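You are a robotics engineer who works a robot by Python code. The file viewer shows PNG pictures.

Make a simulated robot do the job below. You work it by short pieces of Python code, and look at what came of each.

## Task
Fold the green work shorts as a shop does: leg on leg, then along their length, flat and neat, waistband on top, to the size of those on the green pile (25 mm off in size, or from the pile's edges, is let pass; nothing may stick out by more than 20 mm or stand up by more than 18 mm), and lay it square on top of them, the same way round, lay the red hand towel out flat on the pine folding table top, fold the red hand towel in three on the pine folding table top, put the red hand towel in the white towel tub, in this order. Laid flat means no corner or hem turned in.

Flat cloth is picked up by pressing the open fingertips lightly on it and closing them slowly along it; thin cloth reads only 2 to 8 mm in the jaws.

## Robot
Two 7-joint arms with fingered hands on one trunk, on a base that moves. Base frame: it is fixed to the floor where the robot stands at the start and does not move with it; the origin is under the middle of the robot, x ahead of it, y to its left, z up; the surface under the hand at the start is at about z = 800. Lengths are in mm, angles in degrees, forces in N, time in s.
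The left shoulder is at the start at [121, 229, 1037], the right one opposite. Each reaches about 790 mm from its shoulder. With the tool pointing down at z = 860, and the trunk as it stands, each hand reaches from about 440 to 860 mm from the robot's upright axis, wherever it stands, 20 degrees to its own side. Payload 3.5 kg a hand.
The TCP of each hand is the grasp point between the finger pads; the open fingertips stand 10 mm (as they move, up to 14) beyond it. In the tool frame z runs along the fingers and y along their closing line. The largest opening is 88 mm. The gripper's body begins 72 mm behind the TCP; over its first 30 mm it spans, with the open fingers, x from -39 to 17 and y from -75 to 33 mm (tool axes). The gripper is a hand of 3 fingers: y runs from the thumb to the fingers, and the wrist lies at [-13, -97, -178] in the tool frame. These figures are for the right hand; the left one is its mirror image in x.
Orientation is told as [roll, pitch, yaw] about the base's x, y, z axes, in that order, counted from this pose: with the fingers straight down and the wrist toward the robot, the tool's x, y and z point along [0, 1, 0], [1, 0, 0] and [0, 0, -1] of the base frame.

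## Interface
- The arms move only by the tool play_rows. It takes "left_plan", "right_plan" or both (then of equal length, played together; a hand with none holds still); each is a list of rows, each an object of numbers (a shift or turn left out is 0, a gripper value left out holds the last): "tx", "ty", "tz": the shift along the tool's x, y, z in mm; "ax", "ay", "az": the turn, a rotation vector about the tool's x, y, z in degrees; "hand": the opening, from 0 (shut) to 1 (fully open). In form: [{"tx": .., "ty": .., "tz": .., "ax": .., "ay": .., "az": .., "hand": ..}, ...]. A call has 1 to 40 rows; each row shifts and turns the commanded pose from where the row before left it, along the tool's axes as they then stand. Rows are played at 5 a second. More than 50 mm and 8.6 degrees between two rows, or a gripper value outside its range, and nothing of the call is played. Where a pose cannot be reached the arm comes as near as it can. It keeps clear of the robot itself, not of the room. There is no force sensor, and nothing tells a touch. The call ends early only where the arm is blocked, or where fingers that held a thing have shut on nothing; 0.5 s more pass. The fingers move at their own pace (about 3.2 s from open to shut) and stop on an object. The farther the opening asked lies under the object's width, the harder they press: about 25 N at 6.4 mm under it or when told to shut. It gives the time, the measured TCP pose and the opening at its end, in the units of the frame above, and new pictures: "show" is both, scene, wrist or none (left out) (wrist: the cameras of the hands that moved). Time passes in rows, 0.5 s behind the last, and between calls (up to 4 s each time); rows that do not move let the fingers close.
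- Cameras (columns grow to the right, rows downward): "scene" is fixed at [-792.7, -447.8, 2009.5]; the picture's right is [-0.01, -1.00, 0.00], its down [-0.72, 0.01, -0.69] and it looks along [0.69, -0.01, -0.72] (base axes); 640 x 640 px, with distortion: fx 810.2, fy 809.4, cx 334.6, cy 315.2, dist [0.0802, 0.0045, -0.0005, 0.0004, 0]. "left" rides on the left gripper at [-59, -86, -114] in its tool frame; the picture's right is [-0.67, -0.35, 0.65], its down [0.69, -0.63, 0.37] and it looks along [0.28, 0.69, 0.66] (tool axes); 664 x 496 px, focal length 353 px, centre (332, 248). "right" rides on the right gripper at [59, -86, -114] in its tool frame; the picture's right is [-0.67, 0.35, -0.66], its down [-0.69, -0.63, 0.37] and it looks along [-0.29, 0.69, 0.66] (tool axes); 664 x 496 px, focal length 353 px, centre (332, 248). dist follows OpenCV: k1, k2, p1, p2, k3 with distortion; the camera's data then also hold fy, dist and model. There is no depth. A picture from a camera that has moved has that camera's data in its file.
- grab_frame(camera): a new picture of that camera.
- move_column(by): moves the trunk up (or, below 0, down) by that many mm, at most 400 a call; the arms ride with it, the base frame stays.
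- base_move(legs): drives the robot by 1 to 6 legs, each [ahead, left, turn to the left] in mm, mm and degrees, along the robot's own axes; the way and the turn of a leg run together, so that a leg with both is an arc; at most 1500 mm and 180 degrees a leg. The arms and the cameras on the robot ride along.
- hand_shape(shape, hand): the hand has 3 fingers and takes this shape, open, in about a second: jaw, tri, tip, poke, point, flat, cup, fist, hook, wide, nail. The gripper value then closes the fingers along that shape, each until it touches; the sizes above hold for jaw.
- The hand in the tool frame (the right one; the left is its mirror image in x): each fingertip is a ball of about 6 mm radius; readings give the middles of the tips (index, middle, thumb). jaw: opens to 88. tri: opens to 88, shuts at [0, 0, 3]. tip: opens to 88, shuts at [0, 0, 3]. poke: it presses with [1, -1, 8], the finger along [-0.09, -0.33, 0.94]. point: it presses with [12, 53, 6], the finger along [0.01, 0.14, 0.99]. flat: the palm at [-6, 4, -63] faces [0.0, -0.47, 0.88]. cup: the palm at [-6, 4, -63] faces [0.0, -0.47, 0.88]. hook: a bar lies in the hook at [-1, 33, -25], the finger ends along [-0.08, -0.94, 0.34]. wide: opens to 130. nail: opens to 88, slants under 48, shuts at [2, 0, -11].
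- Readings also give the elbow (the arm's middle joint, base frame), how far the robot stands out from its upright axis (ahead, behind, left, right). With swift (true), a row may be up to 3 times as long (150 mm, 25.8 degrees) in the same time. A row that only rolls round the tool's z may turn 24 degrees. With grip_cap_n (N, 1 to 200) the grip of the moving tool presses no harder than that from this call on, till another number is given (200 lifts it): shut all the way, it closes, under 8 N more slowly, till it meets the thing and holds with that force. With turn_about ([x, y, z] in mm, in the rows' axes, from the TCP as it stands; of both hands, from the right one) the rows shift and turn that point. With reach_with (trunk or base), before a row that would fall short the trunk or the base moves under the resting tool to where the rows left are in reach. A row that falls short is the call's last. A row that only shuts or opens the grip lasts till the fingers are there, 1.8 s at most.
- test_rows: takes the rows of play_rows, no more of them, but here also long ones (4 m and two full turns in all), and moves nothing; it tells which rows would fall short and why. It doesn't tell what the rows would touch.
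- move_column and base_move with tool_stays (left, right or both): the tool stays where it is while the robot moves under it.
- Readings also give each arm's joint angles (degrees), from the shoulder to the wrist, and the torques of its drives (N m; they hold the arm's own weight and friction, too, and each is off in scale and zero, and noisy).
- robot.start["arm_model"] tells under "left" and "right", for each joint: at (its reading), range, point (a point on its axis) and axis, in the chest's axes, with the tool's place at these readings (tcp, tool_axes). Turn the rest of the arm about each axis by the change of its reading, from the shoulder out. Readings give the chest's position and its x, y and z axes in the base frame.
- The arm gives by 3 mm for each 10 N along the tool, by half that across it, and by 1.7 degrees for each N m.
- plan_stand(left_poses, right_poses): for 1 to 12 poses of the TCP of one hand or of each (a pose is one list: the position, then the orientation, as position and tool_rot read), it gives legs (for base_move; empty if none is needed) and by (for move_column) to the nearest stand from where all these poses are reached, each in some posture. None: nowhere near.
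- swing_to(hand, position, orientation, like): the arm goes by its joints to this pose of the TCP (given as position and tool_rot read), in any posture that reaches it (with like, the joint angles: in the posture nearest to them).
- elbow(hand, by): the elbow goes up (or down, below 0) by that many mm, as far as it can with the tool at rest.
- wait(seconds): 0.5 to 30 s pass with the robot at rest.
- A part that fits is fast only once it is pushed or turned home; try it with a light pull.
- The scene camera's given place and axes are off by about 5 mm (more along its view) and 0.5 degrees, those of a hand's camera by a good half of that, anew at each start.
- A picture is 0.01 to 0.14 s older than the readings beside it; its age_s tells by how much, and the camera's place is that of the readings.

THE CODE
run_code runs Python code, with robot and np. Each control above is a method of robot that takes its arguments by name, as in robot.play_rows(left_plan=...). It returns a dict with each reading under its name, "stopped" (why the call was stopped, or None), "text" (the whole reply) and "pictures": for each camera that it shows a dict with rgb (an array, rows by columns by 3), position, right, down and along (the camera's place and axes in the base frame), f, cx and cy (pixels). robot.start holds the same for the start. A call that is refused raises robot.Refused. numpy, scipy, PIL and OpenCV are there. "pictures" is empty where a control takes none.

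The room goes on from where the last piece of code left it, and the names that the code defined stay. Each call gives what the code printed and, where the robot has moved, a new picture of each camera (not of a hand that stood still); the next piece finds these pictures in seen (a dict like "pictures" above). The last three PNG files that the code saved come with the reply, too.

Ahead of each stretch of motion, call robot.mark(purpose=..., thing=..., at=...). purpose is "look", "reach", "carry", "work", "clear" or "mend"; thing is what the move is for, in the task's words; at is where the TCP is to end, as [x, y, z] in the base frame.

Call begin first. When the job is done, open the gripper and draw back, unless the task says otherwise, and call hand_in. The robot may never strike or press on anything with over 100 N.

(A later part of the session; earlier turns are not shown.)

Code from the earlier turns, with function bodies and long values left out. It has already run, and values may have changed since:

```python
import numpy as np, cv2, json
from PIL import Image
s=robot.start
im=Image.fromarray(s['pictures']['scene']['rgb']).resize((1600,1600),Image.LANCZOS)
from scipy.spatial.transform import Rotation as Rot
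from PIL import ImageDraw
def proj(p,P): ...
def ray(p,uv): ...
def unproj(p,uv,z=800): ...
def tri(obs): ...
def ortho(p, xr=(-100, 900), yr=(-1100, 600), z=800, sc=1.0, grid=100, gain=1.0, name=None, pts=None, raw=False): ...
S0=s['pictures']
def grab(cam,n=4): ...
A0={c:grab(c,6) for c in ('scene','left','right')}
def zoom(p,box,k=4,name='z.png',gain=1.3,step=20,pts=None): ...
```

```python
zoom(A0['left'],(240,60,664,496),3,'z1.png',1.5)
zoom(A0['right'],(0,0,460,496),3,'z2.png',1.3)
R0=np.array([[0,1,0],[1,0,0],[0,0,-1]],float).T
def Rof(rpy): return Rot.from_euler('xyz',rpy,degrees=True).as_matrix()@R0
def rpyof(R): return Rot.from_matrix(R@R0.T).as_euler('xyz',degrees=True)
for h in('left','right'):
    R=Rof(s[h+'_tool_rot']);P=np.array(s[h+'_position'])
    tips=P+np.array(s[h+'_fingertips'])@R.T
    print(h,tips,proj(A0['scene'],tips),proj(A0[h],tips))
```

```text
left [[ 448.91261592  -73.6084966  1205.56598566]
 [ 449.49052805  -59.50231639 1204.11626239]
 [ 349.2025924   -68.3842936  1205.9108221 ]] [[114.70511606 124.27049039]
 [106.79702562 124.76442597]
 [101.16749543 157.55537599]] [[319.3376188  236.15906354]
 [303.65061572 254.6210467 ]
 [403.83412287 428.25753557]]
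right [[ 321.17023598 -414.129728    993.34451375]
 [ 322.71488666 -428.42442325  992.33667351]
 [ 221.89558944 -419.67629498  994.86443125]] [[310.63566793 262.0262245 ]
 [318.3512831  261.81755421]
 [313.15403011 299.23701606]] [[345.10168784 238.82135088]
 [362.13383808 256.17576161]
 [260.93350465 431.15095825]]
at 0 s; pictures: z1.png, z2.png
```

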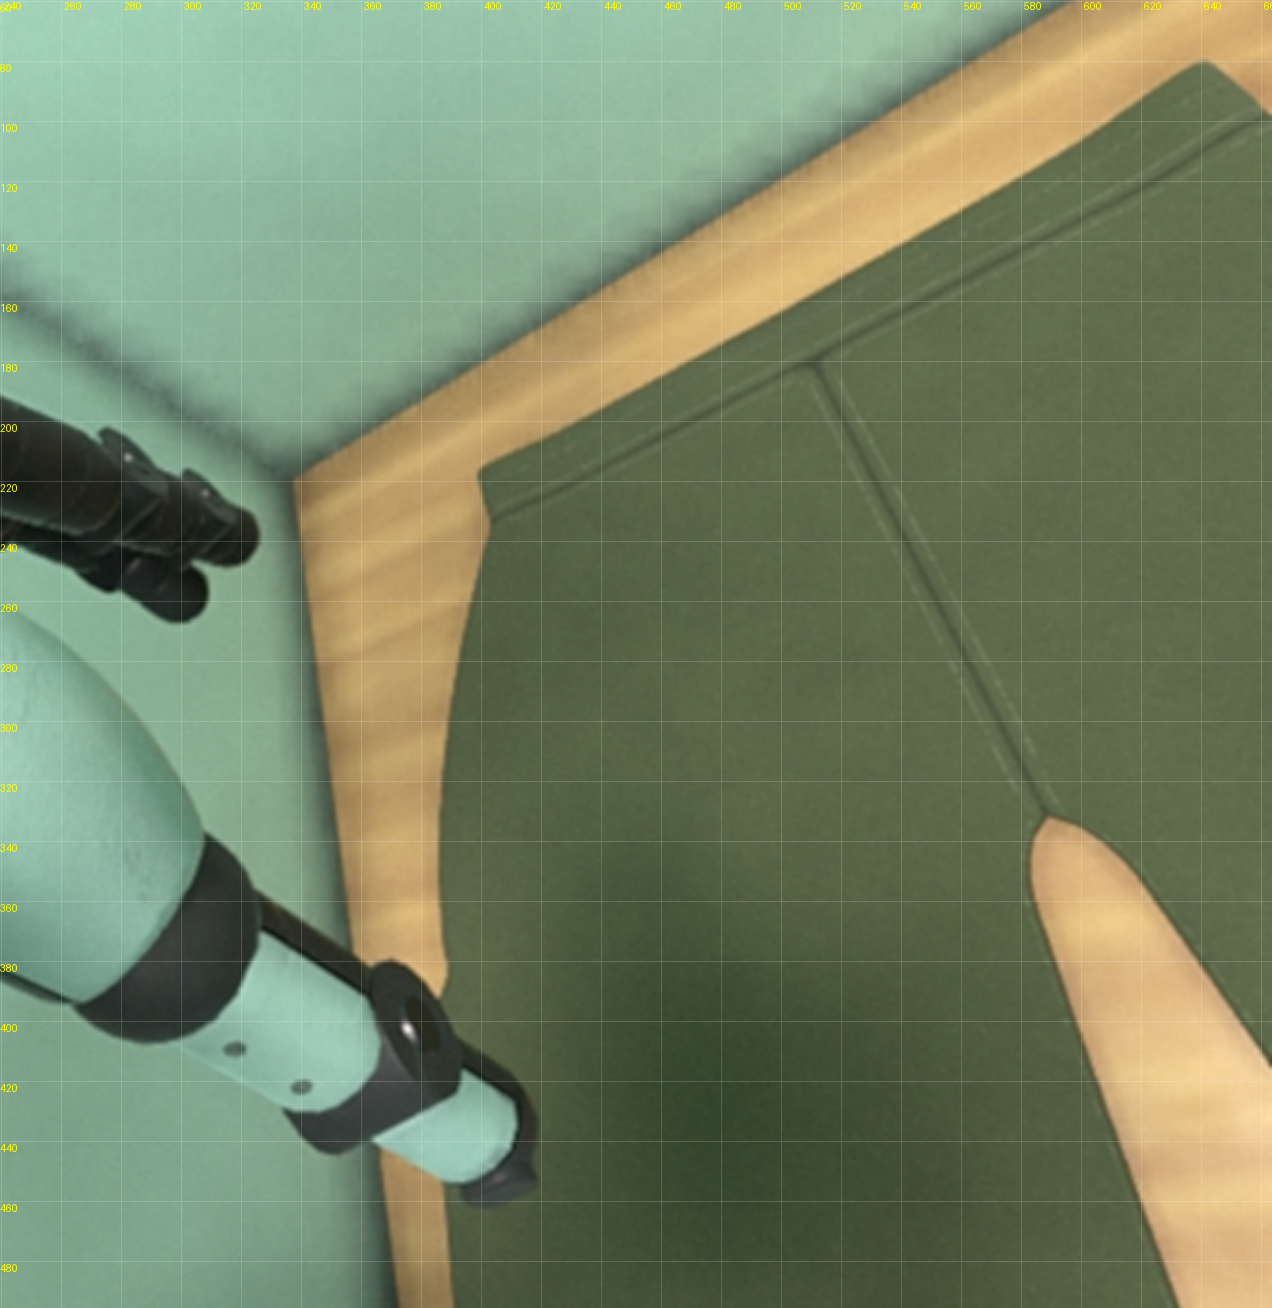

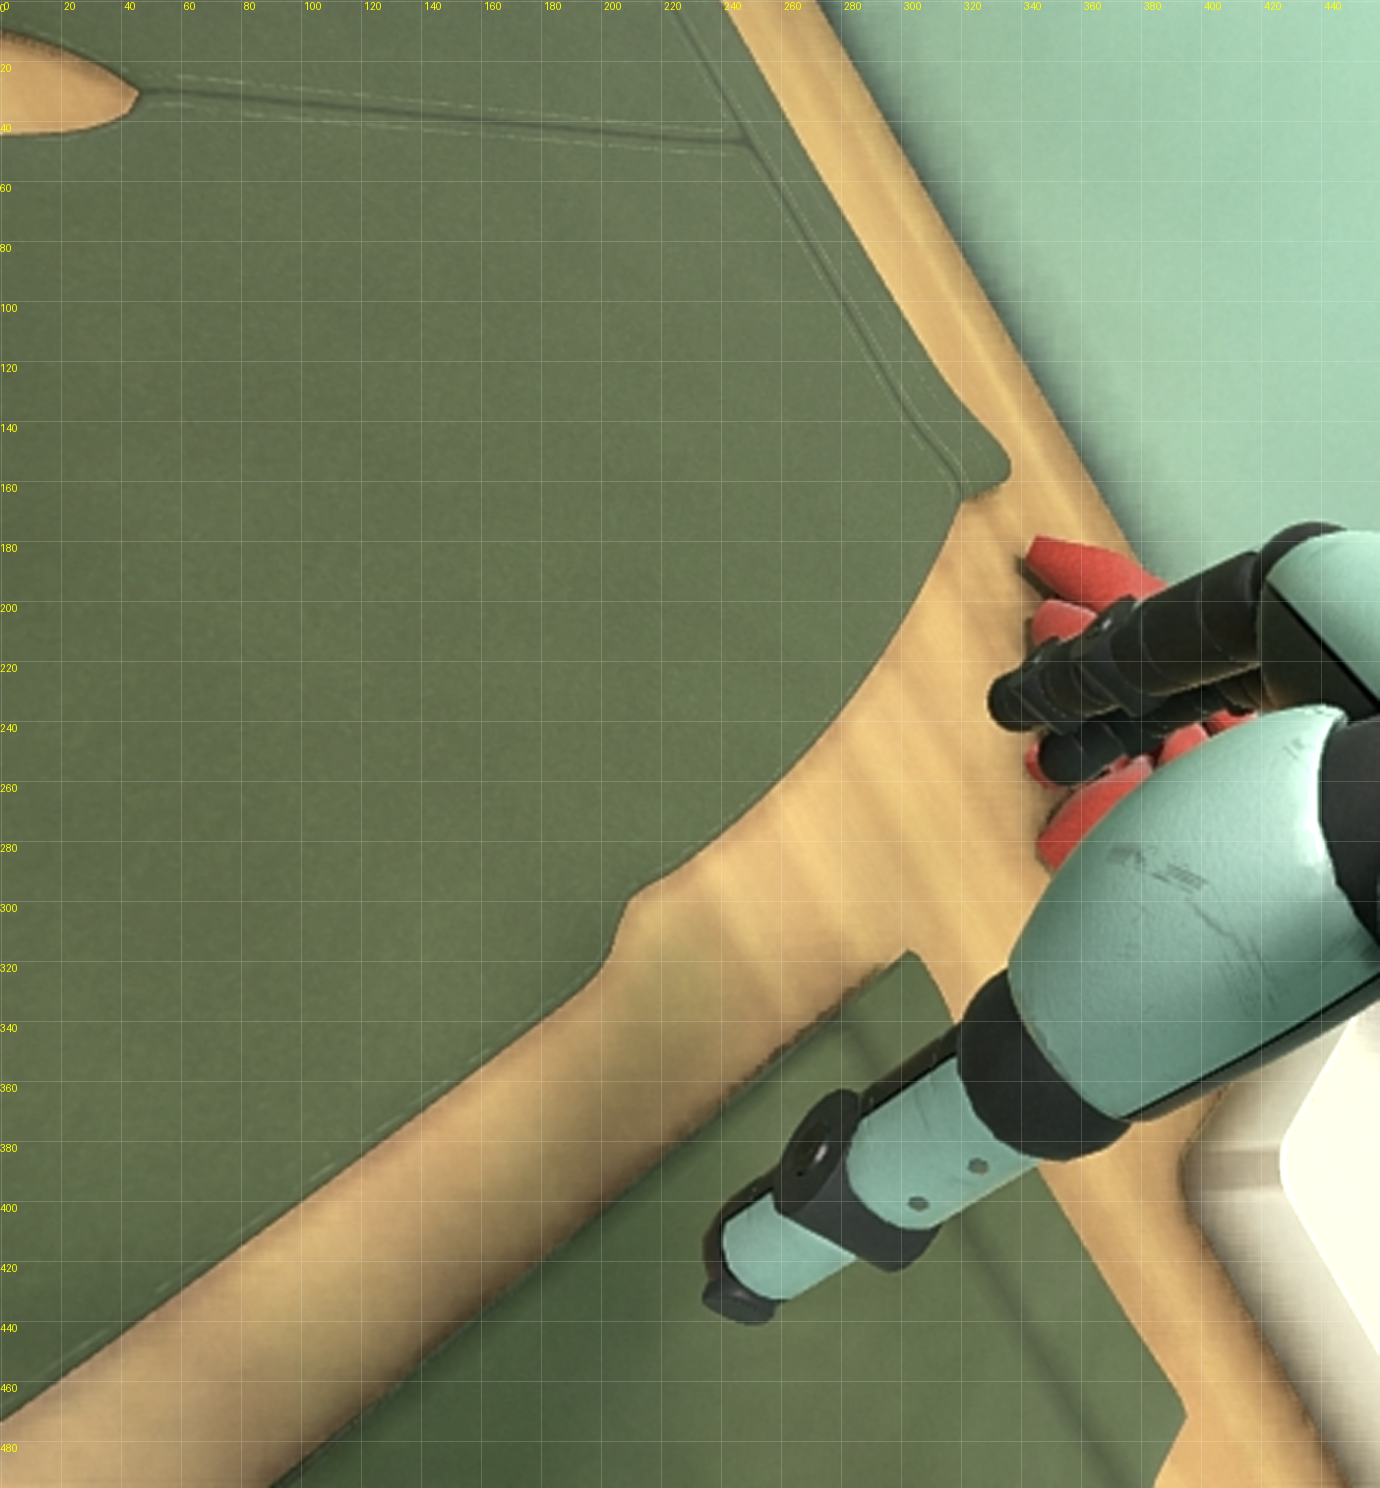

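```python
from scipy.optimize import least_squares
CAL={c:np.zeros(6) for c in('scene','left','right')}
def cal(p,c,par=None):
    par=CAL[c] if par is None else par
    q=dict(p); M=np.stack([p['right'],p['down'],p['along']],1)
    U,_,Vt=np.linalg.svd(M); M=U@Vt
    q['position']=p['position']+M@par[:3]
    M2=M@Rot.from_rotvec(np.radians(par[3:])).as_matrix()
    q['right'],q['down'],q['along']=M2.T; return q
def tipsof(r,h):
    return np.array(r[h+'_position'])+np.array(r[h+'_fingertips'])@Rof(r[h+'_tool_rot']).T
TL,TR=tipsof(s,'left'),tipsof(s,'right')
KN=[('scene',A0['scene'],TL[2],(101.3,149.0),1),('scene',A0['scene'],TR[2],(314.2,290.3),1),('scene',A0['scene'],TL[0],(115,115.5),1),
    ('left',A0['left'],TL[0],(316,238),2.5),('left',A0['left'],TL[1],(299,257),2.5),('left',A0['left'],TL[2],(402,435),6),
    ('right',A0['right'],TR[0],(338.5,233.5),2.5),('right',A0['right'],TR[1],(355.5,251.5),2.5),('right',A0['right'],TR[2],(251,419),6)]
# features: name:(height above table or None, [(cam,pic,uv)])
FE={'crotch':(1.5,[('scene',A0['scene'],(187.3,283.6)),('left',A0['left'],(589,331.7)),('right',A0['right'],(46,30.5))]),
 'T':(3,[('scene',A0['scene'],(235.7,211.5)),('left',A0['left'],(511,179.7)),('right',A0['right'],(248.5,47))]),
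 'tabBL':(0,[('scene',A0['scene'],(130,151.5)),('left',A0['left'],(337,219))]),
 'wl':(3,[('scene',A0['scene'],(167.5,182)),('left',A0['left'],(398.5,216))]),
 'wl2':(2,[('scene',A0['scene'],(160.5,192)),('left',A0['left'],(402.5,234))]),
 'notchL':(2,[('scene',A0['scene'],(68.5,252)),('left',A0['left'],(388.5,383))]),
 'notchR':(2,[('scene',A0['scene'],(314.3,315.5)),('right',A0['right'],(210,298.5))]),
 'pileWR':(None,[('scene',A0['scene'],(445.7,315.3)),('right',A0['right'],(395.5,471))]),
}
def bundle(verbose=True,zprior=(800,5)):
    names=list(FE)
    x0=[CAL['scene'],CAL['left'],CAL['right'],[800]]
    for n in names:
        c,p,uv=FE[n][1][-1]; x0.append(unproj(cal(p,c),uv,802))
    x0=np.concatenate(x0)
    def res(x,pr=False):
        C={'scene':x[:6],'left':x[6:12],'right':x[12:18]}; z=x[18]
        r=[C['scene']/np.array([5,5,9,.5,.5,.5]),C['left']/np.array([3,3,4,.3,.3,.3]),C['right']/np.array([3,3,4,.3,.3,.3]),[(z-zprior[0])/zprior[1]]]
        for c,p,X,uv,sg in KN:
            e=proj(cal(p,c,C[c]),X)-uv; r.append(e/sg)
            if pr: print('kn',c,e.round(1))
        for i,n in enumerate(names):
            X=x[19+3*i:22+3*i]; h,ob=FE[n]
            if h is not None: r.append([(X[2]-z-h)/1.0])
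            es=[]
            for c,p,uv in ob:
                e=proj(cal(p,c,C[c]),X)-uv; r.append(e/(0.6 if c=='scene' else 1.0)); es.append(e.round(1).tolist())
            if pr: print(n,X.round(1),es)
        return np.concatenate(r)
    o=least_squares(res,x0,loss='soft_l1',f_scale=2); x=o.x
    CAL['scene'],CAL['left'],CAL['right']=x[:6].copy(),x[6:12].copy(),x[12:18].copy()
    if verbose: res(x,True); print({k:v.round(2) for k,v in CAL.items()},'z',x[18], np.sqrt(np.linalg.inv(o.jac.T@o.jac)[18,18]))
    return x[18]
ZT=bundle()
sc=cal(A0['scene'],'scene')
for n,uv in dict(BL=(130,151.5),FR=(573,488.5),F1=(400,437),F2=(282,406.5),F3=(170,374.5),B1=(340,199.5),B2=(450,223.5),R1=(600,330),L1=(2,293)).items():
    print(n,unproj(sc,uv,ZT).round(1))
```

```text
kn scene [ 0.2 -0.1]
kn scene [0.2 0.2]
kn scene [-0.1 -0. ]
kn left [-0. -0.]
kn left [ 1.1 -0.4]
kn left [-1.6  1. ]
kn right [0.1 0.4]
kn right [ 0.1 -0.3]
kn right [1.9 0.8]
crotch [ 440.8 -144.5  800.4] [[0.2, 0.1], [0.0, -0.4], [-0.2, -0.2]]
T [ 676.  -230.   802.3] [[0.1, 0.2], [-0.6, 0.5], [0.4, 0.4]]
tabBL [918.9  52.7 798.9] [[-0.1, -0.1], [0.4, 0.0]]
wl [789.6 -58.3 802. ] [[0.2, -0.0], [-0.2, 0.3]]
wl2 [751.8 -44.9 801. ] [[-0.5, 0.2], [0.4, -1.1]]
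notchL [543.4 125.6 800.8] [[0.1, -0.2], [-0.0, 0.4]]
notchR [ 344.3 -414.1  800.9] [[-0.1, -0.2], [-0.0, 0.2]]
pileWR [ 319.6 -678.1  823. ] [[-0.0, 0.1], [0.1, -0.1]]
{'scene': array([ 1.44,  1.8 ,  1.3 , -0.55, -0.15,  0.18]), 'left': array([ 1.56, -1.02,  2.84,  0.01,  0.03, -0.07]), 'right': array([ 3.14,  2.16, -2.59, -0.15,  0.07,  0.02])} z 798.9689504419425 2.6198280537116347
BL [918.3  52.3 799. ]
FR [ -62.3 -854.1  799. ]
F1 [  44.2 -569.8  799. ]
F2 [ 114.7 -356.   799. ]
F3 [ 194.2 -139.3  799. ]
B1 [ 721.8 -472.3  799. ]
B2 [ 630.4 -722.3  799. ]
R1 [ 297.8 -984.4  799. ]
L1 [418.9 235.7 799. ]
at 0 s; pictures: none, as the robot has not moved
```

```python
TH=-20.05
RT=Rot.from_euler('z',TH,degrees=True).as_matrix()
def T2B(p): return np.asarray(p,float)@RT.T
def B2T(p): return np.asarray(p,float)@RT
def tcam(p,c):
    q=cal(p,c)
    for k in('position','right','down','along'): q[k]=B2T(q[k])
    return q
ZT=799.5
ims=[ortho(tcam(A0[c],c),xr=(150,900),yr=(-900,450),z=ZT+1,raw=True,gain=1.3) for c in('scene','left','right')]
ortho(tcam(A0['scene'],'scene'),xr=(150,900),yr=(-900,450),z=ZT+1,sc=1.3,grid=50,gain=1.4,name='o1.png')
ortho(tcam(A0['left'],'left'),xr=(150,900),yr=(-300,450),z=ZT+1,sc=1.3,grid=50,gain=1.4,name='o2.png')
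ortho(tcam(A0['right'],'right'),xr=(150,900),yr=(-700,100),z=ZT+1,sc=1.3,grid=50,gain=1.2,name='o3.png')
AM=s['arm_model']
def fk(h,q):
    m=AM[h]; R=np.eye(3);t=np.zeros(3);pts=[]
    for i in range(7):
        a=np.array(m['axis'][i]);p=np.array(m['point'][i]); pts.append(R@p+t)
        Ri=Rot.from_rotvec(a/np.linalg.norm(a)*np.radians(q[i]-m['at'][i])).as_matrix()
        t=t+R@(p-Ri@p); R=R@Ri
    return R@np.array(m['tcp'])+t, R@np.array(m['tool_axes']).T, np.array(pts)
for h in('left','right'):
    P,R,pts=fk(h,np.zeros(7)); print(h,P.round(),R.round(2),pts.round())
print(B2T([0,0,0]),B2T(s['left_elbow']),B2T(s['right_elbow']))
```

```text
left [   9.  228. -787.] [[ 0.   0.8 -0.6]
 [ 1.  -0.  -0. ]
 [-0.  -0.6 -0.8]] [[  37.  175.    0.]
 [  37.  242.    0.]
 [  37.  242.  -90.]
 [  67.  242. -301.]
 [  38.  242. -392.]
 [  39.  241. -587.]
 [  39.  241. -642.]]
right [   9. -227. -787.] [[ 0.   0.8 -0.6]
 [ 1.  -0.  -0. ]
 [-0.  -0.6 -0.8]] [[  37. -171.    1.]
 [  37. -239.    1.]
 [  37. -239.  -89.]
 [  67. -239. -300.]
 [  38. -239. -392.]
 [  38. -240. -586.]
 [  39. -240. -641.]]
[0. 0. 0.] [ 203.41055863  303.10748034 1284.        ] [ 135.39388589 -493.49011709 1004.        ]
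at 0 s; pictures: o1.png, o2.png, o3.png
```

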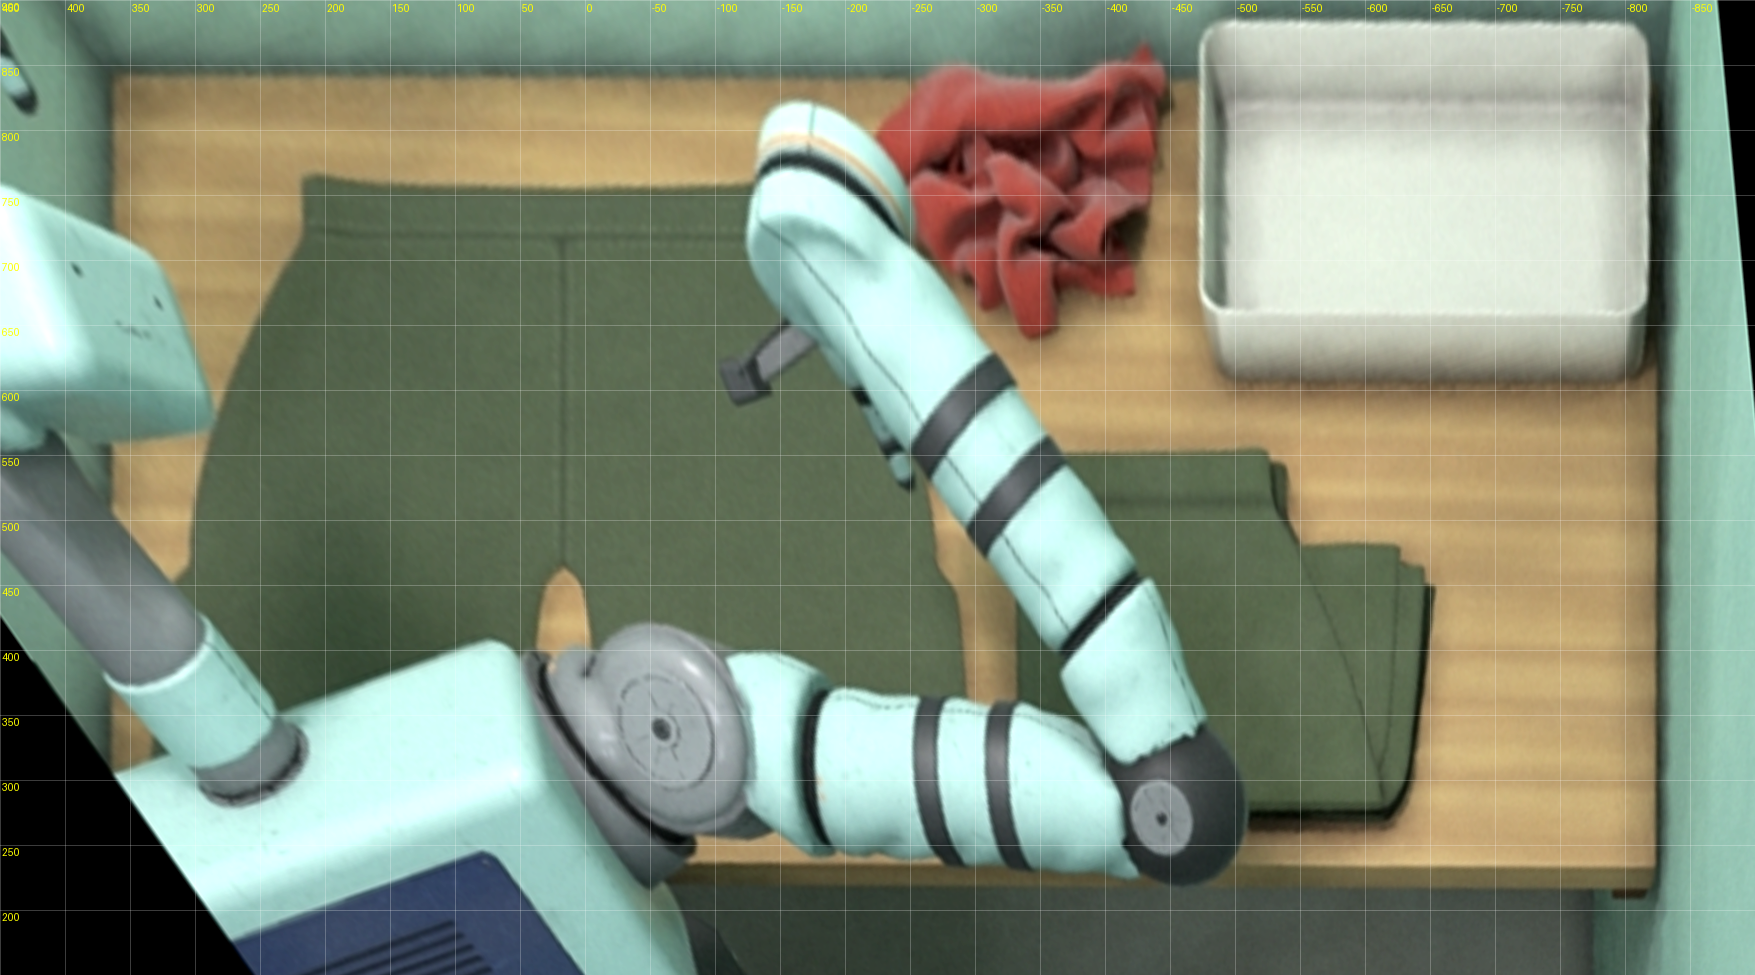

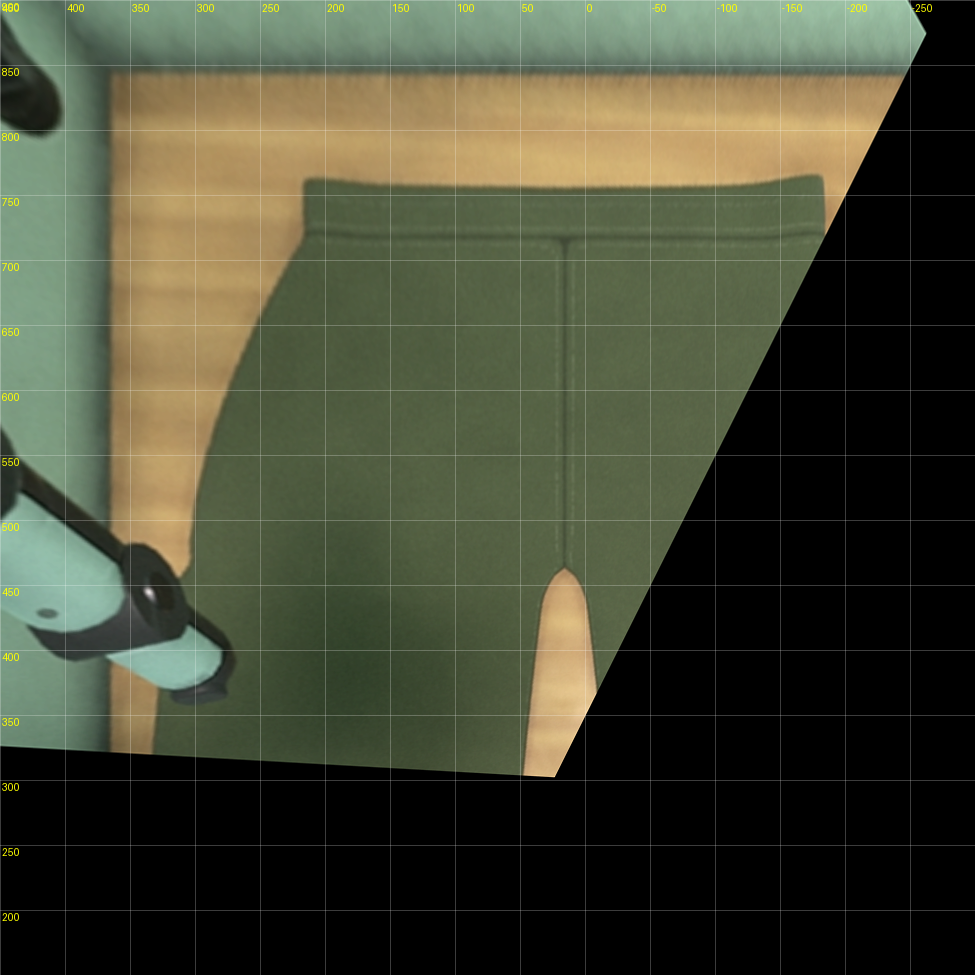

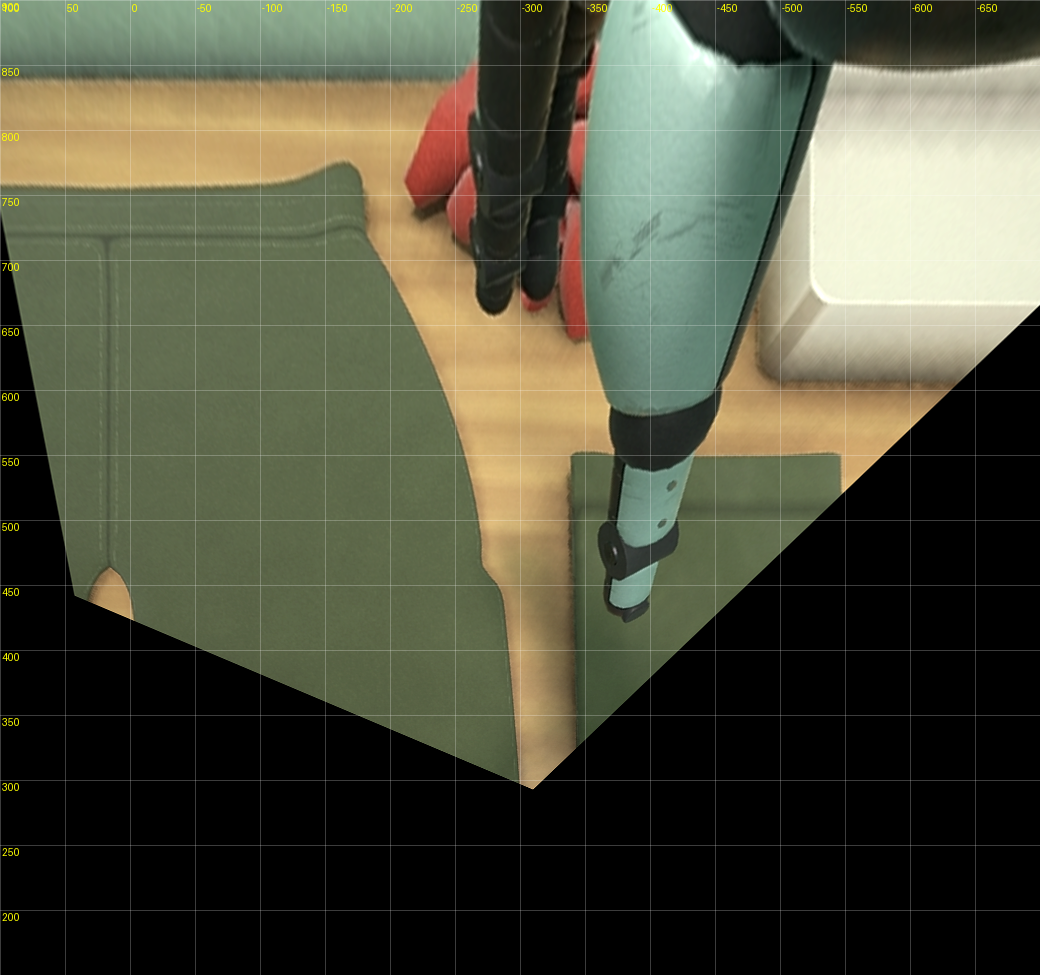

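```python
scT=tcam(A0['scene'],'scene'); lT=tcam(A0['left'],'left')
def hline(p,uv):
    d=ray(p,uv); return p['position'][:2],d[:2]/np.linalg.norm(d[:2])
for a,b in [((96,4),(10,10)),((110,66),(170,110))]:
    (p1,d1),(p2,d2)=hline(scT,a),hline(lT,b)
    t=np.linalg.solve(np.stack([d1,-d2],1),p2-p1); print('corner',p1+t[0]*d1)
for uv in[(638,200),(625,240)]:
    p1,d1=hline(scT,uv); print('right corner at X=855',p1+d1*(855-p1[0])/d1[0])
for uv in[(540,500),(520,630)]: print('floor/right wall',unproj(scT,uv,0))
scB=cal(A0['scene'],'scene')
for n,uv,z in[('baseplate',(205,515),200),('baseplate',(232,560),200),('baseplate',(228,635),200),('housing',(178,405),600),('housing',(160,560),600),('housing',(120,603),600),('housing',(178,405),700),('housing',(160,560),700),('housing',(120,603),700)]:
    print(n,z,unproj(scB,uv,z).round())
print(robot.plan_stand(left_poses=[list(T2B([285,315,807]))+[0,0,70]],right_poses=[list(T2B([730,198,807]))+[0,0,25]]))
r=robot.test_rows(left_plan=[{'tx':250,'tz':100}]);print(r)
```

```text
corner [522.68972115 125.23422029]
corner [856.3092249  372.40956288]
right corner at X=855 [ 855.         -833.09611771]
right corner at X=855 [ 855.         -834.94023901]
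floor/right wall [ 712.31747508 -829.30406523    0.        ]
floor/right wall [ 3.35658430e+02 -8.41182644e+02 -2.27373675e-13]
baseplate 200 [ 234. -131.  200.]
baseplate 200 [ 115. -208.  200.]
baseplate 200 [ -60. -213.  200.]
housing 600 [ 272. -117.  600.]
housing 600 [ -83. -129.  600.]
housing 600 [-162.  -70.  600.]
housing 700 [ 196. -140.  700.]
housing 700 [-134. -151.  700.]
housing 700 [-207.  -97.  700.]
{'stopped': None, 'text': 'legs: [[75.0, 0.0, 0.0], [0.0, 0.0, 15.0]]\nby: 0.0', 'legs': [[75.0, 0.0, 0.0], [0.0, 0.0, 15.0]], 'by': 0.0, 'pictures': {}}
{'stopped': None, 'text': 'every row is in reach\nleft fingertips at the last pose, as now bent (base frame): [[447.0, 179.0, 1107.0], [448.0, 193.0, 1106.0], [348.0, 183.0, 1108.0]]', 'every row is in reach': '', 'left fingertips at the last pose, as now bent (base frame)': [[447.0, 179.0, 1107.0], [448.0, 193.0, 1106.0], [348.0, 183.0, 1108.0]], 'pictures': {}}
at 0 s; pictures: scene
```

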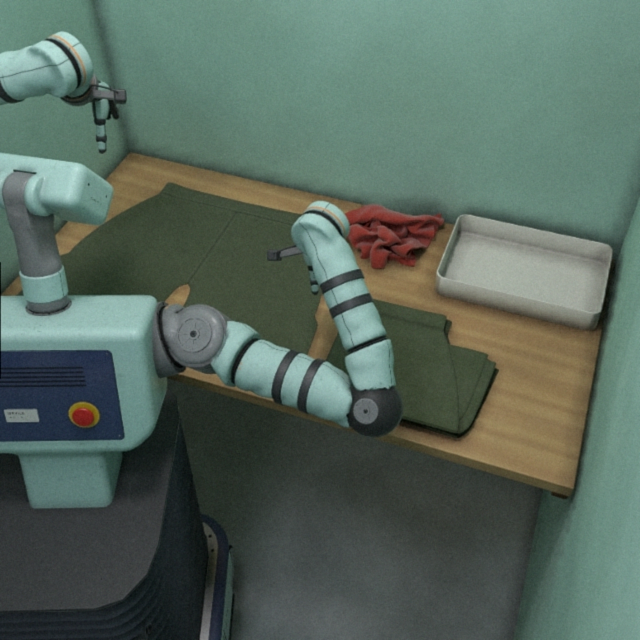

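```python
def rotm(a,t):
    x,y,z=a;c=np.cos(t);s_=np.sin(t);C=1-c
    return np.array([[c+x*x*C,x*y*C-z*s_,x*z*C+y*s_],[y*x*C+z*s_,c+y*y*C,y*z*C-x*s_],[z*x*C-y*s_,z*y*C+x*s_,c+z*z*C]])
MOD={}
for h in('left','right'):
    m=AM[h];ax=np.array(m['axis']);ax/=np.linalg.norm(ax,axis=1)[:,None]
    U,_,Vt=np.linalg.svd(np.array(m['tool_axes']).T)
    MOD[h]=dict(ax=ax,pt=np.array(m['point']),at=np.array(m['at']),rg=np.array(m['range']),tcp=np.array(m['tcp']),R=U@Vt)
def fkj(h,q):
    m=MOD[h];R=np.eye(3);t=np.zeros(3);pts=np.zeros((7,3));axs=np.zeros((7,3));dq=np.radians(q-m['at'])
    for i in range(7):
        p=m['pt'][i];pts[i]=R@p+t;axs[i]=R@m['ax'][i];Ri=rotm(m['ax'][i],dq[i]);t=t+R@(p-Ri@p);R=R@Ri
    return R@m['tcp']+t,R@m['R'],pts,axs
def rv(R):
    c=np.clip((np.trace(R)-1)/2,-1,1);t=np.arccos(c)
    if t>3.0: return Rot.from_matrix(R).as_rotvec()
    v=np.array([R[2,1]-R[1,2],R[0,2]-R[2,0],R[1,0]-R[0,1]])/2
    return v if t<1e-6 else v*t/np.sin(t)
def ik(h,P,R,q0,it=40,mg=3):
    q=np.array(q0,float);rg=MOD[h]['rg']
    for k in range(it):
        p,Rr,pts,axs=fkj(h,q);e=np.concatenate([P-p,200*rv(R@Rr.T)])
        if np.linalg.norm(e)<.3:break
        J=np.concatenate([np.cross(axs,p-pts).T,200*axs.T])
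        w=np.ones(7)
        for _ in range(3):
            Jw=J*w;d=w*(Jw.T@np.linalg.solve(Jw@Jw.T+100*np.eye(6),e));d=np.degrees(d)
            bad=((q<=rg[:,0]+mg+1e-6)&(d<0))|((q>=rg[:,1]-mg-1e-6)&(d>0))
            if not bad.any():break
            w[bad]=0
        d*=min(1,25/max(np.abs(d).max(),1e-9));q=np.clip(q+d,rg[:,0]+mg,rg[:,1]-mg)
    return q,np.linalg.norm(e)
def RZ(a): return rotm((0,0,1),np.radians(a))
def RY(a): return rotm((0,1,0),np.radians(a))
def RX(a): return rotm((1,0,0),np.radians(a))
def chestT(X,Y,hd,cp=(69,0,1015.3),pitch=18.5):
    return np.array([X,Y,0])+RZ(hd)@np.array(cp),RZ(hd)@RY(pitch)
def tool(yaw,pitch=0,roll=0):
    # in table frame; pitch>0: fingers point forward (wrist back); roll about the closing line, >0: fingertips to the hand's left
    return RZ(yaw)@RY(-pitch)@RX(roll)@R0
def spheres(h,q,ch):
    p,R,pts,_=fkj(h,np.array(q,float));c,Rc=ch
    W=lambda a:c+Rc@a
    S,E,Wr=W(pts[1]),W(pts[3]),W(pts[5]);p=W(p);R=Rc@R;sx=1 if h=='right' else -1
    L=[(S+(E-S)*t,55) for t in(0,.35,.7,1)]+[(E+(Wr-E)*t,45) for t in(.3,.6,.8,1)]
    L+=[(p+R@np.array([sx*x,y,z]),r) for x,y,z,r in[(-13,-62,-130,42),(-11,-20,-87,38),(59,-86,-114,22),(0,0,-40,22)]]
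    return np.array([a for a,_ in L]),np.array([r for _,r in L],float)
def boxd(P,lo,hi):
    d=np.maximum(np.maximum(lo-P,P-hi),0);return np.linalg.norm(d,axis=-1)
def clear(h,q,ch):
    C,r=spheres(h,q,ch);c,Rc=ch;Lc=(C-c)@Rc
    wall=min((373-C[:,1]-r).min(),(C[:,1]+834-r).min(),(853-C[:,0]-r).min())
    tab=(boxd(C[:11],np.array([233,-830,770]),np.array([850,370,805]))-r[:11]).min()
    body=min((boxd(Lc[2:],np.array([-70,-150,-230]),np.array([130,150,70]))-r[2:]).min(),(boxd(Lc[2:],np.array([-10,-110,230]),np.array([130,110,340]))-r[2:]).min())
    return wall,tab,body
def armarm(ql,qr,ch):
    A,ra=spheres('left',ql,ch);B,rb=spheres('right',qr,ch)
    return (np.linalg.norm(A[:,None]-B[None],axis=2)-ra[:,None]-rb[None]).min()
rng=np.random.default_rng(0)
def sols(h,P,R,ch,n=25):
    c,Rc=ch;Pc=Rc.T@(np.array(P)-c);Rr=Rc.T@R;out=[];rg=MOD[h]['rg']
    for i in range(n):
        q,e=ik(h,Pc,Rr,rg[:,0]+rng.random(7)*(rg[:,1]-rg[:,0]))
        if e<1: out.append(q)
    return out
def show(h,P,R,ch,n=25):
    S=sols(h,P,R,ch,n);S.sort(key=lambda q:-min(clear(h,q,ch)))
    for q in S: print(q.round(),'elbow',spheres(h,q,ch)[0][3].round(),np.round(clear(h,q,ch)))
    return S
ch=chestT(-60,-50,28)
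print('L start');_=show('left',[285,315,807],tool(90),ch)
print('R start');_=show('right',[728,198,807],tool(60,0,-30),ch)
print(spheres('right',_[0],ch)[0][7] if _ else None, tool(60,0,-30)@np.array([-13,-97,-178]))
ch=chestT(-60,-330,28)
print('L end');_=show('left',[285,-282,815],tool(50),ch)
print('R end');_=show('right',[728,-165,815],tool(60,0,-30),ch)
```

```text
L start
[ 137.   46. -122.  123. -122.   96.  -50.] elbow [ 143.  389. 1176.] [-71.  51. 125.]
[ 109.   53.  -90.  123. -158.  138.  -78.] elbow [ 129.  455. 1062.] [-137.   51.  146.]
[  98.   52.  -77.  123.  141. -161. -137.] elbow [ 124.  462. 1016.] [-144.   51.  153.]
R start
[119.  -3. 135.  41.  71.  35. 111.] elbow [ 354.   42. 1030.] [120.  45.  56.]
[ 121.   -1.  143.   41. -100.  -32.  -51.] elbow [ 358.   38. 1038.] [120.  45.  57.]
[ 89.  23. -35.  41.  47. -68.   8.] elbow [427. -65. 943.] [120.  45. 109.]
[ 88.   1.  30.  41. 139.  70. 123.] elbow [375.  -3. 918.] [120.  45.  82.]
[ 86.  10.   3.  41. 158.  72. 133.] elbow [397. -31. 917.] [120.  45.  94.]
[121.  -1. 143.  41.  63.  31. 113.] elbow [ 358.   38. 1038.] [120.  45.  57.]
[  95.   29.  -58.   42. -151.   62.  161.] elbow [438. -76. 972.] [120.  45. 112.]
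[ 119.   26. -134.   41.  117.  -31.   15.] elbow [ 422.  -41. 1061.] [120.  45.  90.]
[ 91.  -3.  45.  41. -14. -67. -25.] elbow [365.  12. 926.] [120.  45.  76.]
[ 97.  -7.  66.  42. 116.  61. 113.] elbow [353.  30. 945.] [120.  45.  69.]
[ 94.  28. -55.  42.  60. -63.  13.] elbow [437. -75. 967.] [120.  45. 112.]
[  93.   27.  -50.   41. -158.   64.  158.] elbow [435. -73. 961.] [120.  45. 112.]
[ 116.   28. -125.   41.  108.  -35.   17.] elbow [ 428.  -50. 1055.] [120.  45.  94.]
[  93.   28.  -52.   42. -156.   64.  158.] elbow [436. -74. 963.] [120.  45. 112.]
[ 118.   27. -132.   41.  115.  -32.   15.] elbow [ 424.  -43. 1060.] [120.  45.  91.]
[ 118.   27. -133.   41.  116.  -32.   15.] elbow [ 423.  -42. 1061.] [120.  45.  90.]
[611.88391661 152.923314   967.36624665] [-115.82626094  -45.13362929  160.65252187]
L end
[ 131.    3.  -88.  108. -141.  124.  -70.] elbow [ 238.  -83. 1101.] [382.  59. -13.]
[ 167.   -3. -108.  108.  -91.   72.  -51.] elbow [ 151. -184. 1220.] [388.  59. -55.]
[ 167.   -3. -108.  107.  129.  -72.  169.] elbow [ 151. -184. 1220.] [388.  59. -55.]
[ 167.   -3. -108.  107.  129.  -72.  169.] elbow [ 151. -184. 1220.] [388.  59. -55.]
R end
[ 128.   39. -144.   66.   97.  -20.   32.] elbow [ 433. -379. 1124.] [120.  53. 113.]
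[  91.   49.  -66.   67. -146.   63.  169.] elbow [ 464. -456.  986.] [120.  53. 150.]
[ 118.   48. -120.   67. -114.   36. -166.] elbow [ 454. -420. 1090.] [120.  53. 130.]
[  84.   45.  -50.   66. -157.   70.  160.] elbow [ 458. -452.  953.] [120.  53. 150.]
[  84.   44.  -49.   66. -158.   71.  159.] elbow [ 457. -451.  949.] [120.  53. 150.]
[ 114.   49. -111.   67. -119.   40. -169.] elbow [ 458. -430. 1077.] [120.  53. 134.]
[ 114.   49. -112.   67. -119.   40. -169.] elbow [ 458. -430. 1077.] [120.  53. 134.]
[ 128.   39. -143.   66.  -94.   21. -158.] elbow [ 434. -380. 1123.] [120.  53. 113.]
[ 127.   40. -142.   66.  -96.   22. -158.] elbow [ 435. -383. 1121.] [120.  53. 114.]
[120.  -9. 123.  66. -51. -48. -79.] elbow [ 330. -220. 1029.] [120.  53.  47.]
[121.  -9. 125.  66. -53. -47. -81.] elbow [ 331. -221. 1034.] [120.  53.  47.]
[ 80.  -3.  40.  66.   3. -84. -31.] elbow [ 356. -290.  873.] [120.  13.  78.]
[ 73.  15.   7.  66.  28. -88.  -9.] elbow [ 397. -362.  860.] [120.   0. 106.]
[ 73.  14.   9.  66. 156.  88. 119.] elbow [ 395. -359.  859.] [120.  -1. 105.]
[ 74.  10.  15.  66. 151.  88. 114.] elbow [ 386. -343.  858.] [120.  -2.  98.]
at 0 s; pictures: none, as the robot has not moved
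```

```python
Z0={}
for h in('left','right'):
    p,R,pts,axs=fkj(h,np.zeros(7));Z0[h]=dict(p=p,R=R,pts=pts,axs=axs,w=R.T@(pts[5]-p))
    print(h,axs.round(3),Z0[h]['w'])
def rotv(a,t):
    K=np.array([[0,-a[2],a[1]],[a[2],0,-a[0]],[-a[1],a[0],0]])
    return np.eye(3)+np.sin(t)[:,None,None]*K+(1-np.cos(t))[:,None,None]*(K@K)
def fk4(h,Q):
    z=Z0[h];n=len(Q);R=np.tile(np.eye(3),(n,1,1));t=np.zeros((n,3));P=[];A=[]
    for i in range(4):
        p=z['pts'][i];P.append(R@p+t);A.append(R@z['axs'][i]);Ri=rotv(z['axs'][i],np.radians(Q[:,i]))
        t=t+np.einsum('nij,nj->ni',R,p-Ri@p);R=R@Ri
    return R@z['pts'][5]+t,R,P,A
def allsols(h,P,R,ch,mg=4,step=7):
    c,Rc=ch;Pc=Rc.T@(np.array(P,float)-c);Rr=Rc.T@R;z=Z0[h];W=Pc+Rr@z['w'];rg=MOD[h]['rg']
    g=np.arange(-140,141,step);Q=np.array([[a,b,q3,80] for a,b in[(50,30),(130,30),(0,110)] for q3 in g],float)
    for it in range(14):
        w,R4,Pp,A=fk4(h,Q);e=W-w
        J=np.stack([np.cross(A[i],w-Pp[i]) for i in(0,1,3)],2)
        d=np.degrees(np.linalg.solve(J.transpose(0,2,1)@J+30*np.eye(3),np.einsum('nji,nj->ni',J,e)[...,None])[...,0])
        d*=np.minimum(1,35/np.maximum(np.abs(d).max(1),1e-9))[:,None]
        Q[:,[0,1,3]]+=d;Q[:,3]=np.clip(Q[:,3],10,150)
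    w,R4,Pp,A=fk4(h,Q);ok=(np.linalg.norm(W-w,axis=1)<1)&np.all((Q>rg[:4,0]+mg)&(Q<rg[:4,1]-mg),1)
    Q=Q[ok];R4=R4[ok]
    if not len(Q): return np.zeros((0,7))
    _,ix=np.unique(np.round(Q/3),axis=0,return_index=True);Q=Q[ix];R4=R4[ix]
    Rw=R4.transpose(0,2,1)@Rr@z['R'].T
    e=Rot.from_matrix(Rw).as_euler('ZYZ',degrees=True)
    sg=np.array([z['axs'][4][2],z['axs'][5][1],z['axs'][6][2]]).round()
    wrap=lambda a:(a+180)%360-180
    e2=wrap(np.stack([e[:,0]+180,-e[:,1],e[:,2]+180],1))
    out=np.concatenate([np.hstack([Q,e*sg]),np.hstack([Q,e2*sg])])
    return out[np.all((out>rg[:,0]+mg)&(out<rg[:,1]-mg),1)]
ch=chestT(-60,-50,28)
S=allsols('left',[285,315,807],tool(90),ch)
for q in S:
    p,R,_,_=fkj('left',q);print(q.round(),(ch[0]+ch[1]@p).round(),spheres('left',q,ch)[0][3].round(),np.round(clear('left',q,ch)))
```

```text
left [[ 0.    -0.956 -0.294]
 [ 1.    -0.001  0.003]
 [-0.002  0.002  1.   ]
 [-0.001 -1.     0.002]
 [-0.002  0.002  1.   ]
 [-0.002 -0.865  0.502]
 [-0.002  0.002  1.   ]] [  12.55418978  -96.80246407 -177.8335065 ]
right [[-0.001 -0.955  0.297]
 [-1.     0.001 -0.003]
 [ 0.003 -0.002 -1.   ]
 [-0.001 -1.     0.002]
 [ 0.003 -0.002 -1.   ]
 [ 0.001 -0.867 -0.499]
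 [ 0.003 -0.002 -1.   ]] [ -12.6734996   -96.89415466 -177.85179088]
[  46.  -17.   -7.  121.  -65. -125.   38.] [192. 393. 920.] [102. 171. 758.] [-21.  38.   6.]
[  49.   -4.  -14.  121.  -52. -136.   48.] [202. 403. 938.] [102. 235. 754.] [-27.  37.  38.]
[  53.    8.  -21.  121.  -33. -146.   63.] [236. 416. 955.] [103. 298. 767.] [-35.  39.  74.]
[  57.   19.  -28.  122.   -8. -150.   85.] [299. 418. 962.] [105. 350. 792.] [-34.  45. 105.]
[  62.   28.  -35.  122.   16. -149.  107.] [362. 397. 951.] [107. 390. 824.] [-72.  57. 127.]
[  68.   35.  -42.  122.   34. -145.  123.] [400. 366. 930.] [110. 419. 859.] [-101.   73.  142.]
[  74.   40.  -49.  123.   46. -140.  133.] [416. 341. 909.] [113. 439. 893.] [-121.   92.  151.]
[  79.   45.  -56.  123.   55. -134.  140.] [420. 322. 892.] [115. 452. 927.] [-134.  108.  156.]
[  85.   48.  -63.  123.   61. -128.  145.] [419. 309. 877.] [118. 459. 958.] [-141.   99.  157.]
[  92.   51.  -70.  123.   66. -123.  148.] [414. 300. 865.] [121. 462. 987.] [-144.   91.  156.]
[  98.   52.  -77.  123.   69. -117.  151.] [408. 294. 854.] [ 124.  462. 1015.] [-144.   84.  153.]
[ 104.   53.  -84.  123.   73. -112.  153.] [401. 289. 845.] [ 127.  459. 1042.] [-141.   77.  149.]
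[ 110.   53.  -91.  123.   76. -107.  155.] [394. 287. 837.] [ 129.  453. 1068.] [-135.   72.  146.]
[ 116.   53.  -98.  123.   78. -101.  156.] [385. 286. 830.] [ 132.  445. 1093.] [-127.   67.  142.]
[ 122.   52. -105.  123.   81.  -96.  157.] [376. 285. 824.] [ 135.  433. 1117.] [-115.   63.  138.]
[ 128.   50. -112.  123.   83.  -90.  158.] [367. 286. 818.] [ 138.  418. 1142.] [-100.   59.  133.]
[ 134.   47. -119.  123.   86.  -83.  158.] [357. 287. 814.] [ 142.  400. 1165.] [-82.  56. 128.]
[ 140.   44. -126.  123.   89.  -76.  159.] [346. 289. 810.] [ 145.  376. 1188.] [-58.  53. 113.]
[ 146.   39. -133.  122.   93.  -69.  159.] [335. 292. 806.] [ 149.  347. 1210.] [-29.  51.  89.]
[ 152.   33. -140.  122.   97.  -60.  158.] [323. 296. 804.] [ 152.  310. 1229.] [ 8. 49. 61.]
[  46.  -17.   -7.  121.  115.  125. -142.] [427. 239. 855.] [102. 171. 758.] [82. 38.  6.]
[  49.   -4.  -14.  121.  128.  136. -132.] [420. 202. 847.] [102. 235. 754.] [83. 37. 38.]
[  53.    8.  -21.  121.  147.  146. -117.] [391. 162. 830.] [103. 298. 767.] [20. 39. 74.]
[  68.   35.  -42.  122. -146.  145.  -57.] [244. 143. 799.] [110. 419. 859.] [-101.   30.  142.]
[  74.   40.  -49.  123. -134.  140.  -47.] [224. 157. 798.] [113. 439. 893.] [-121.   33.  151.]
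[  79.   45.  -56.  123. -125.  134.  -40.] [214. 171. 796.] [115. 452. 927.] [-134.   36.  156.]
[  85.   48.  -63.  123. -119.  128.  -35.] [211. 182. 795.] [118. 459. 958.] [-141.   37.  157.]
[  92.   51.  -70.  123. -114.  123.  -32.] [211. 193. 793.] [121. 462. 987.] [-144.   37.  156.]
[  98.   52.  -77.  123. -111.  117.  -29.] [212. 202. 792.] [ 124.  462. 1015.] [-144.   37.  153.]
[ 104.   53.  -84.  123. -107.  112.  -27.] [216. 211. 790.] [ 127.  459. 1042.] [-141.   36.  149.]
[ 110.   53.  -91.  123. -104.  107.  -25.] [220. 220. 789.] [ 129.  453. 1068.] [-135.   35.  146.]
[ 116.   53.  -98.  123. -102.  101.  -24.] [225. 228. 788.] [ 132.  445. 1093.] [-127.   34.  142.]
[ 122.   52. -105.  123.  -99.   96.  -23.] [230. 236. 787.] [ 135.  433. 1117.] [-115.   34.  138.]
[ 128.   50. -112.  123.  -97.   90.  -22.] [236. 244. 787.] [ 138.  418. 1142.] [-100.   34.  133.]
[ 134.   47. -119.  123.  -94.   83.  -22.] [243. 252. 787.] [ 142.  400. 1165.] [-82.  34. 128.]
[ 140.   44. -126.  123.  -91.   76.  -21.] [251. 261. 788.] [ 145.  376. 1188.] [-58.  34. 113.]
[ 146.   39. -133.  122.  -87.   69.  -21.] [259. 269. 789.] [ 149.  347. 1210.] [-29.  35.  89.]
[ 152.   33. -140.  122.  -83.   60.  -22.] [268. 278. 791.] [ 152.  310. 1229.] [ 8. 37. 61.]
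at 0 s; pictures: none, as the robot has not moved
```

```python
wrap=lambda a:(a+180)%360-180
def allsols(h,P,R,ch,mg=4,step=7):
    c,Rc=ch;Pc=Rc.T@(np.array(P,float)-c);Rr=Rc.T@R;z=Z0[h];W=Pc+Rr@z['w'];rg=MOD[h]['rg']
    if np.linalg.norm(W-z['pts'][1])>615: return np.zeros((0,7))
    g=np.arange(-140,141,step);Q=np.array([[a,b,q3,80] for a,b in[(50,30),(130,30)] for q3 in g],float)
    for it in range(10):
        w,R4,Pp,A=fk4(h,Q);e=W-w
        J=np.stack([np.cross(A[i],w-Pp[i]) for i in(0,1,3)],2)
        d=np.degrees(np.linalg.solve(J.transpose(0,2,1)@J+30*np.eye(3),np.einsum('nji,nj->ni',J,e)[...,None])[...,0])
        d*=np.minimum(1,35/np.maximum(np.abs(d).max(1),1e-9))[:,None]
        Q[:,[0,1,3]]+=d;Q[:,3]=np.clip(Q[:,3],20,150)
    w,R4,Pp,A=fk4(h,Q);ok=(np.linalg.norm(W-w,axis=1)<1)&np.all((Q>rg[:4,0]+mg)&(Q<rg[:4,1]-mg),1)
    Q=Q[ok];R4=R4[ok]
    if not len(Q): return np.zeros((0,7))
    _,ix=np.unique(np.round(Q[:,:3]/3),axis=0,return_index=True);Q=Q[ix];R4=R4[ix]
    Rw=R4.transpose(0,2,1)@Rr@z['R'].T
    a5,a6=z['axs'][4],z['axs'][5];cc=a5@a6;v=Rw@a5
    c6=(v@a5-cc*cc)/(1-cc*cc);ok=np.abs(c6)<1;Q,Rw,v,c6=Q[ok],Rw[ok],v[ok],c6[ok];out=[]
    if not len(Q): return np.zeros((0,7))
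    for sg in(1,-1):
        q6=sg*np.arccos(c6);R6=rotv(a6,q6);u=R6@a5
        up=u-np.outer(u@a5,a5);vp=v-np.outer(v@a5,a5)
        q5=np.arctan2(np.cross(up,vp)@a5,(up*vp).sum(1))
        R7=(rotv(a5,q5)@R6).transpose(0,2,1)@Rw
        b=np.cross(a5,[1,0,0]);b/=np.linalg.norm(b);w=R7@b
        q7=np.arctan2(np.cross(b,w)@a5,w@b)
        out.append(np.hstack([Q,np.degrees(np.stack([q5,q6,q7],1))]))
    out=np.concatenate(out)
    return out[np.all((out>rg[:,0]+mg)&(out<rg[:,1]-mg),1)]
def best(h,P,R,ch,step=14):
    S=allsols(h,P,R,ch,step=step)
    if not len(S): return None,-999
    sc_=[min(min(clear(h,q,ch)[0],60),clear(h,q,ch)[1]+20,clear(h,q,ch)[2]) for q in S];i=int(np.argmax(sc_));return S[i],sc_[i]
import time
t=time.time()
for hd in(15,30,45,60):
  for X in(-120,-60,0):
    for Y in(-50,-125,-200,-275):
        ch=chestT(X,Y,hd)
        rr=[best('right',[728,198,807],tool(y,0,r),ch)[0] for y,r in[(45,0),(60,-30),(90,-35)]]
        if all(a is None for a in rr): continue
        ll=[round(best('left',[285,315,807],tool(y),ch)[1]) for y in(20,45,70,90)]
        print(hd,X,Y,'R q4',[None if a is None else round(a[3]) for a in rr],'L',ll)
print(time.time()-t)
```

```text
15 0 -50 R q4 [None, 29, 42] L [-999, -999, -999, -999]
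30 -60 -50 R q4 [22, 47, 52] L [-57, -56, -5, 18]
30 0 -50 R q4 [60, 70, 74] L [-999, -999, -999, 1]
30 0 -125 R q4 [28, 43, 54] L [-40, -999, -47, -20]
45 -120 -50 R q4 [23, 52, 53] L [17, 18, 9, 27]
45 -120 -125 R q4 [None, None, 25] L [17, 27, 35, 36]
45 -60 -50 R q4 [61, 75, 76] L [17, 3, -9, 11]
45 -60 -125 R q4 [40, 55, 60] L [17, 27, 35, 23]
45 -60 -200 R q4 [None, None, 32] L [17, 27, 35, 36]
45 0 -50 R q4 [82, 91, 92] L [-56, 10, -29, -7]
45 0 -125 R q4 [67, 74, 79] L [17, 3, 35, 36]
45 0 -200 R q4 [40, 49, 60] L [17, 27, 35, 36]
60 -120 -50 R q4 [51, 69, 68] L [17, 26, 23, 36]
60 -120 -125 R q4 [31, 54, 56] L [17, 27, 35, 36]
60 -120 -200 R q4 [None, None, 32] L [17, 27, 35, 36]
60 -60 -50 R q4 [67, 87, 87] L [17, -4, -9, 11]
60 -60 -125 R q4 [65, 76, 78] L [17, 27, 35, 36]
60 -60 -200 R q4 [43, 57, 62] L [17, 27, 35, 36]
60 -60 -275 R q4 [None, None, 35] L [17, 27, 35, 36]
60 0 -50 R q4 [93, 103, 103] L [17, 3, -19, -13]
60 0 -125 R q4 [83, 92, 94] L [17, 27, 32, 19]
60 0 -200 R q4 [68, 75, 80] L [17, 27, 35, 36]
60 0 -275 R q4 [42, 49, 62] L [17, 27, 35, 36]
1.75044846534729
at 0 s; pictures: none, as the robot has not moved
```

```python
def pair(PL,RL,PR,RR,ch,step=14):
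    SL=allsols('left',PL,RL,ch,step=step);SR=allsols('right',PR,RR,ch,step=step)
    if not len(SL) or not len(SR): return -999,None,None
    f=lambda h,q:(lambda c:min(c[0]+20,c[1]+20,c[2]))(clear(h,q,ch))
    cl=[f('left',q) for q in SL];cr=[f('right',q) for q in SR]
    A=[spheres('left',q,ch) for q in SL];B=[spheres('right',q,ch) for q in SR];b=(-999,None,None)
    for i,(a,ra) in enumerate(A):
        for j,(c,rb) in enumerate(B):
            if min(cl[i],cr[j])<=b[0]: continue
            v=min(cl[i],cr[j],(np.linalg.norm(a[:,None]-c[None],axis=2)-ra[:,None]-rb[None]).min())
            if v>b[0]: b=(v,SL[i],SR[j])
    return b
for hd in(15,30,45):
  for X in(-140,-100,-60,-20):
    for Y in(-300,-375,-450,-525):
        ch=chestT(X,Y,hd)
        rr=[round(pair([285,-282,815],tool(yl),[728,-165,815],tool(60,0,-30),ch)[0]) for yl in(0,30,50,70,90)]
        if max(rr)>-100: print(hd,X,Y,rr,best('right',[728,-165,815],tool(60,0,-30),ch)[0][3].round())
```

```text
15 -60 -300 [2, -5, 5, 1, -10] 45.0
15 -20 -300 [-35, -41, -32, -12, 3] 63.0
15 -20 -375 [-999, -48, -13, 6, 31] 39.0
30 -140 -300 [46, 1, -23, -24, -39] 39.0
30 -100 -300 [18, 2, -8, -24, -16] 60.0
30 -100 -375 [53, 35, 33, 12, -10] 40.0
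30 -60 -300 [-15, -33, -14, -10, -18] 75.0
30 -60 -375 [21, 2, 4, 16, 15] 59.0
30 -60 -450 [56, 38, 39, 51, 23] 28.0
30 -20 -300 [-45, -45, -37, -29, -7] 87.0
30 -20 -375 [-12, -31, -29, -17, 5] 73.0
30 -20 -450 [-999, 5, 7, 19, 41] 51.0
45 -140 -300 [25, -19, -999, -999, -999] 65.0
45 -140 -375 [58, 23, -7, -22, -999] 52.0
45 -140 -450 [73, 38, 17, -15, -44] 20.0
45 -100 -300 [-4, -25, -27, -999, -999] 79.0
45 -100 -375 [31, 5, 13, -12, -17] 68.0
45 -100 -450 [73, 52, 45, 29, 19] 51.0
45 -60 -300 [-41, -43, -53, -999, -999] 91.0
45 -60 -375 [4, -25, -18, -7, -8] 81.0
45 -60 -450 [54, 25, 18, 23, 30] 67.0
45 -60 -525 [73, 73, 69, 70, 61] 40.0
45 -20 -300 [-45, -45, -52, -62, -999] 103.0
45 -20 -375 [-23, -45, -45, -30, -16] 93.0
45 -20 -450 [27, -2, -9, -4, 11] 78.0
45 -20 -525 [73, 49, 42, 46, 61] 58.0
at 0 s; pictures: none, as the robot has not moved
```

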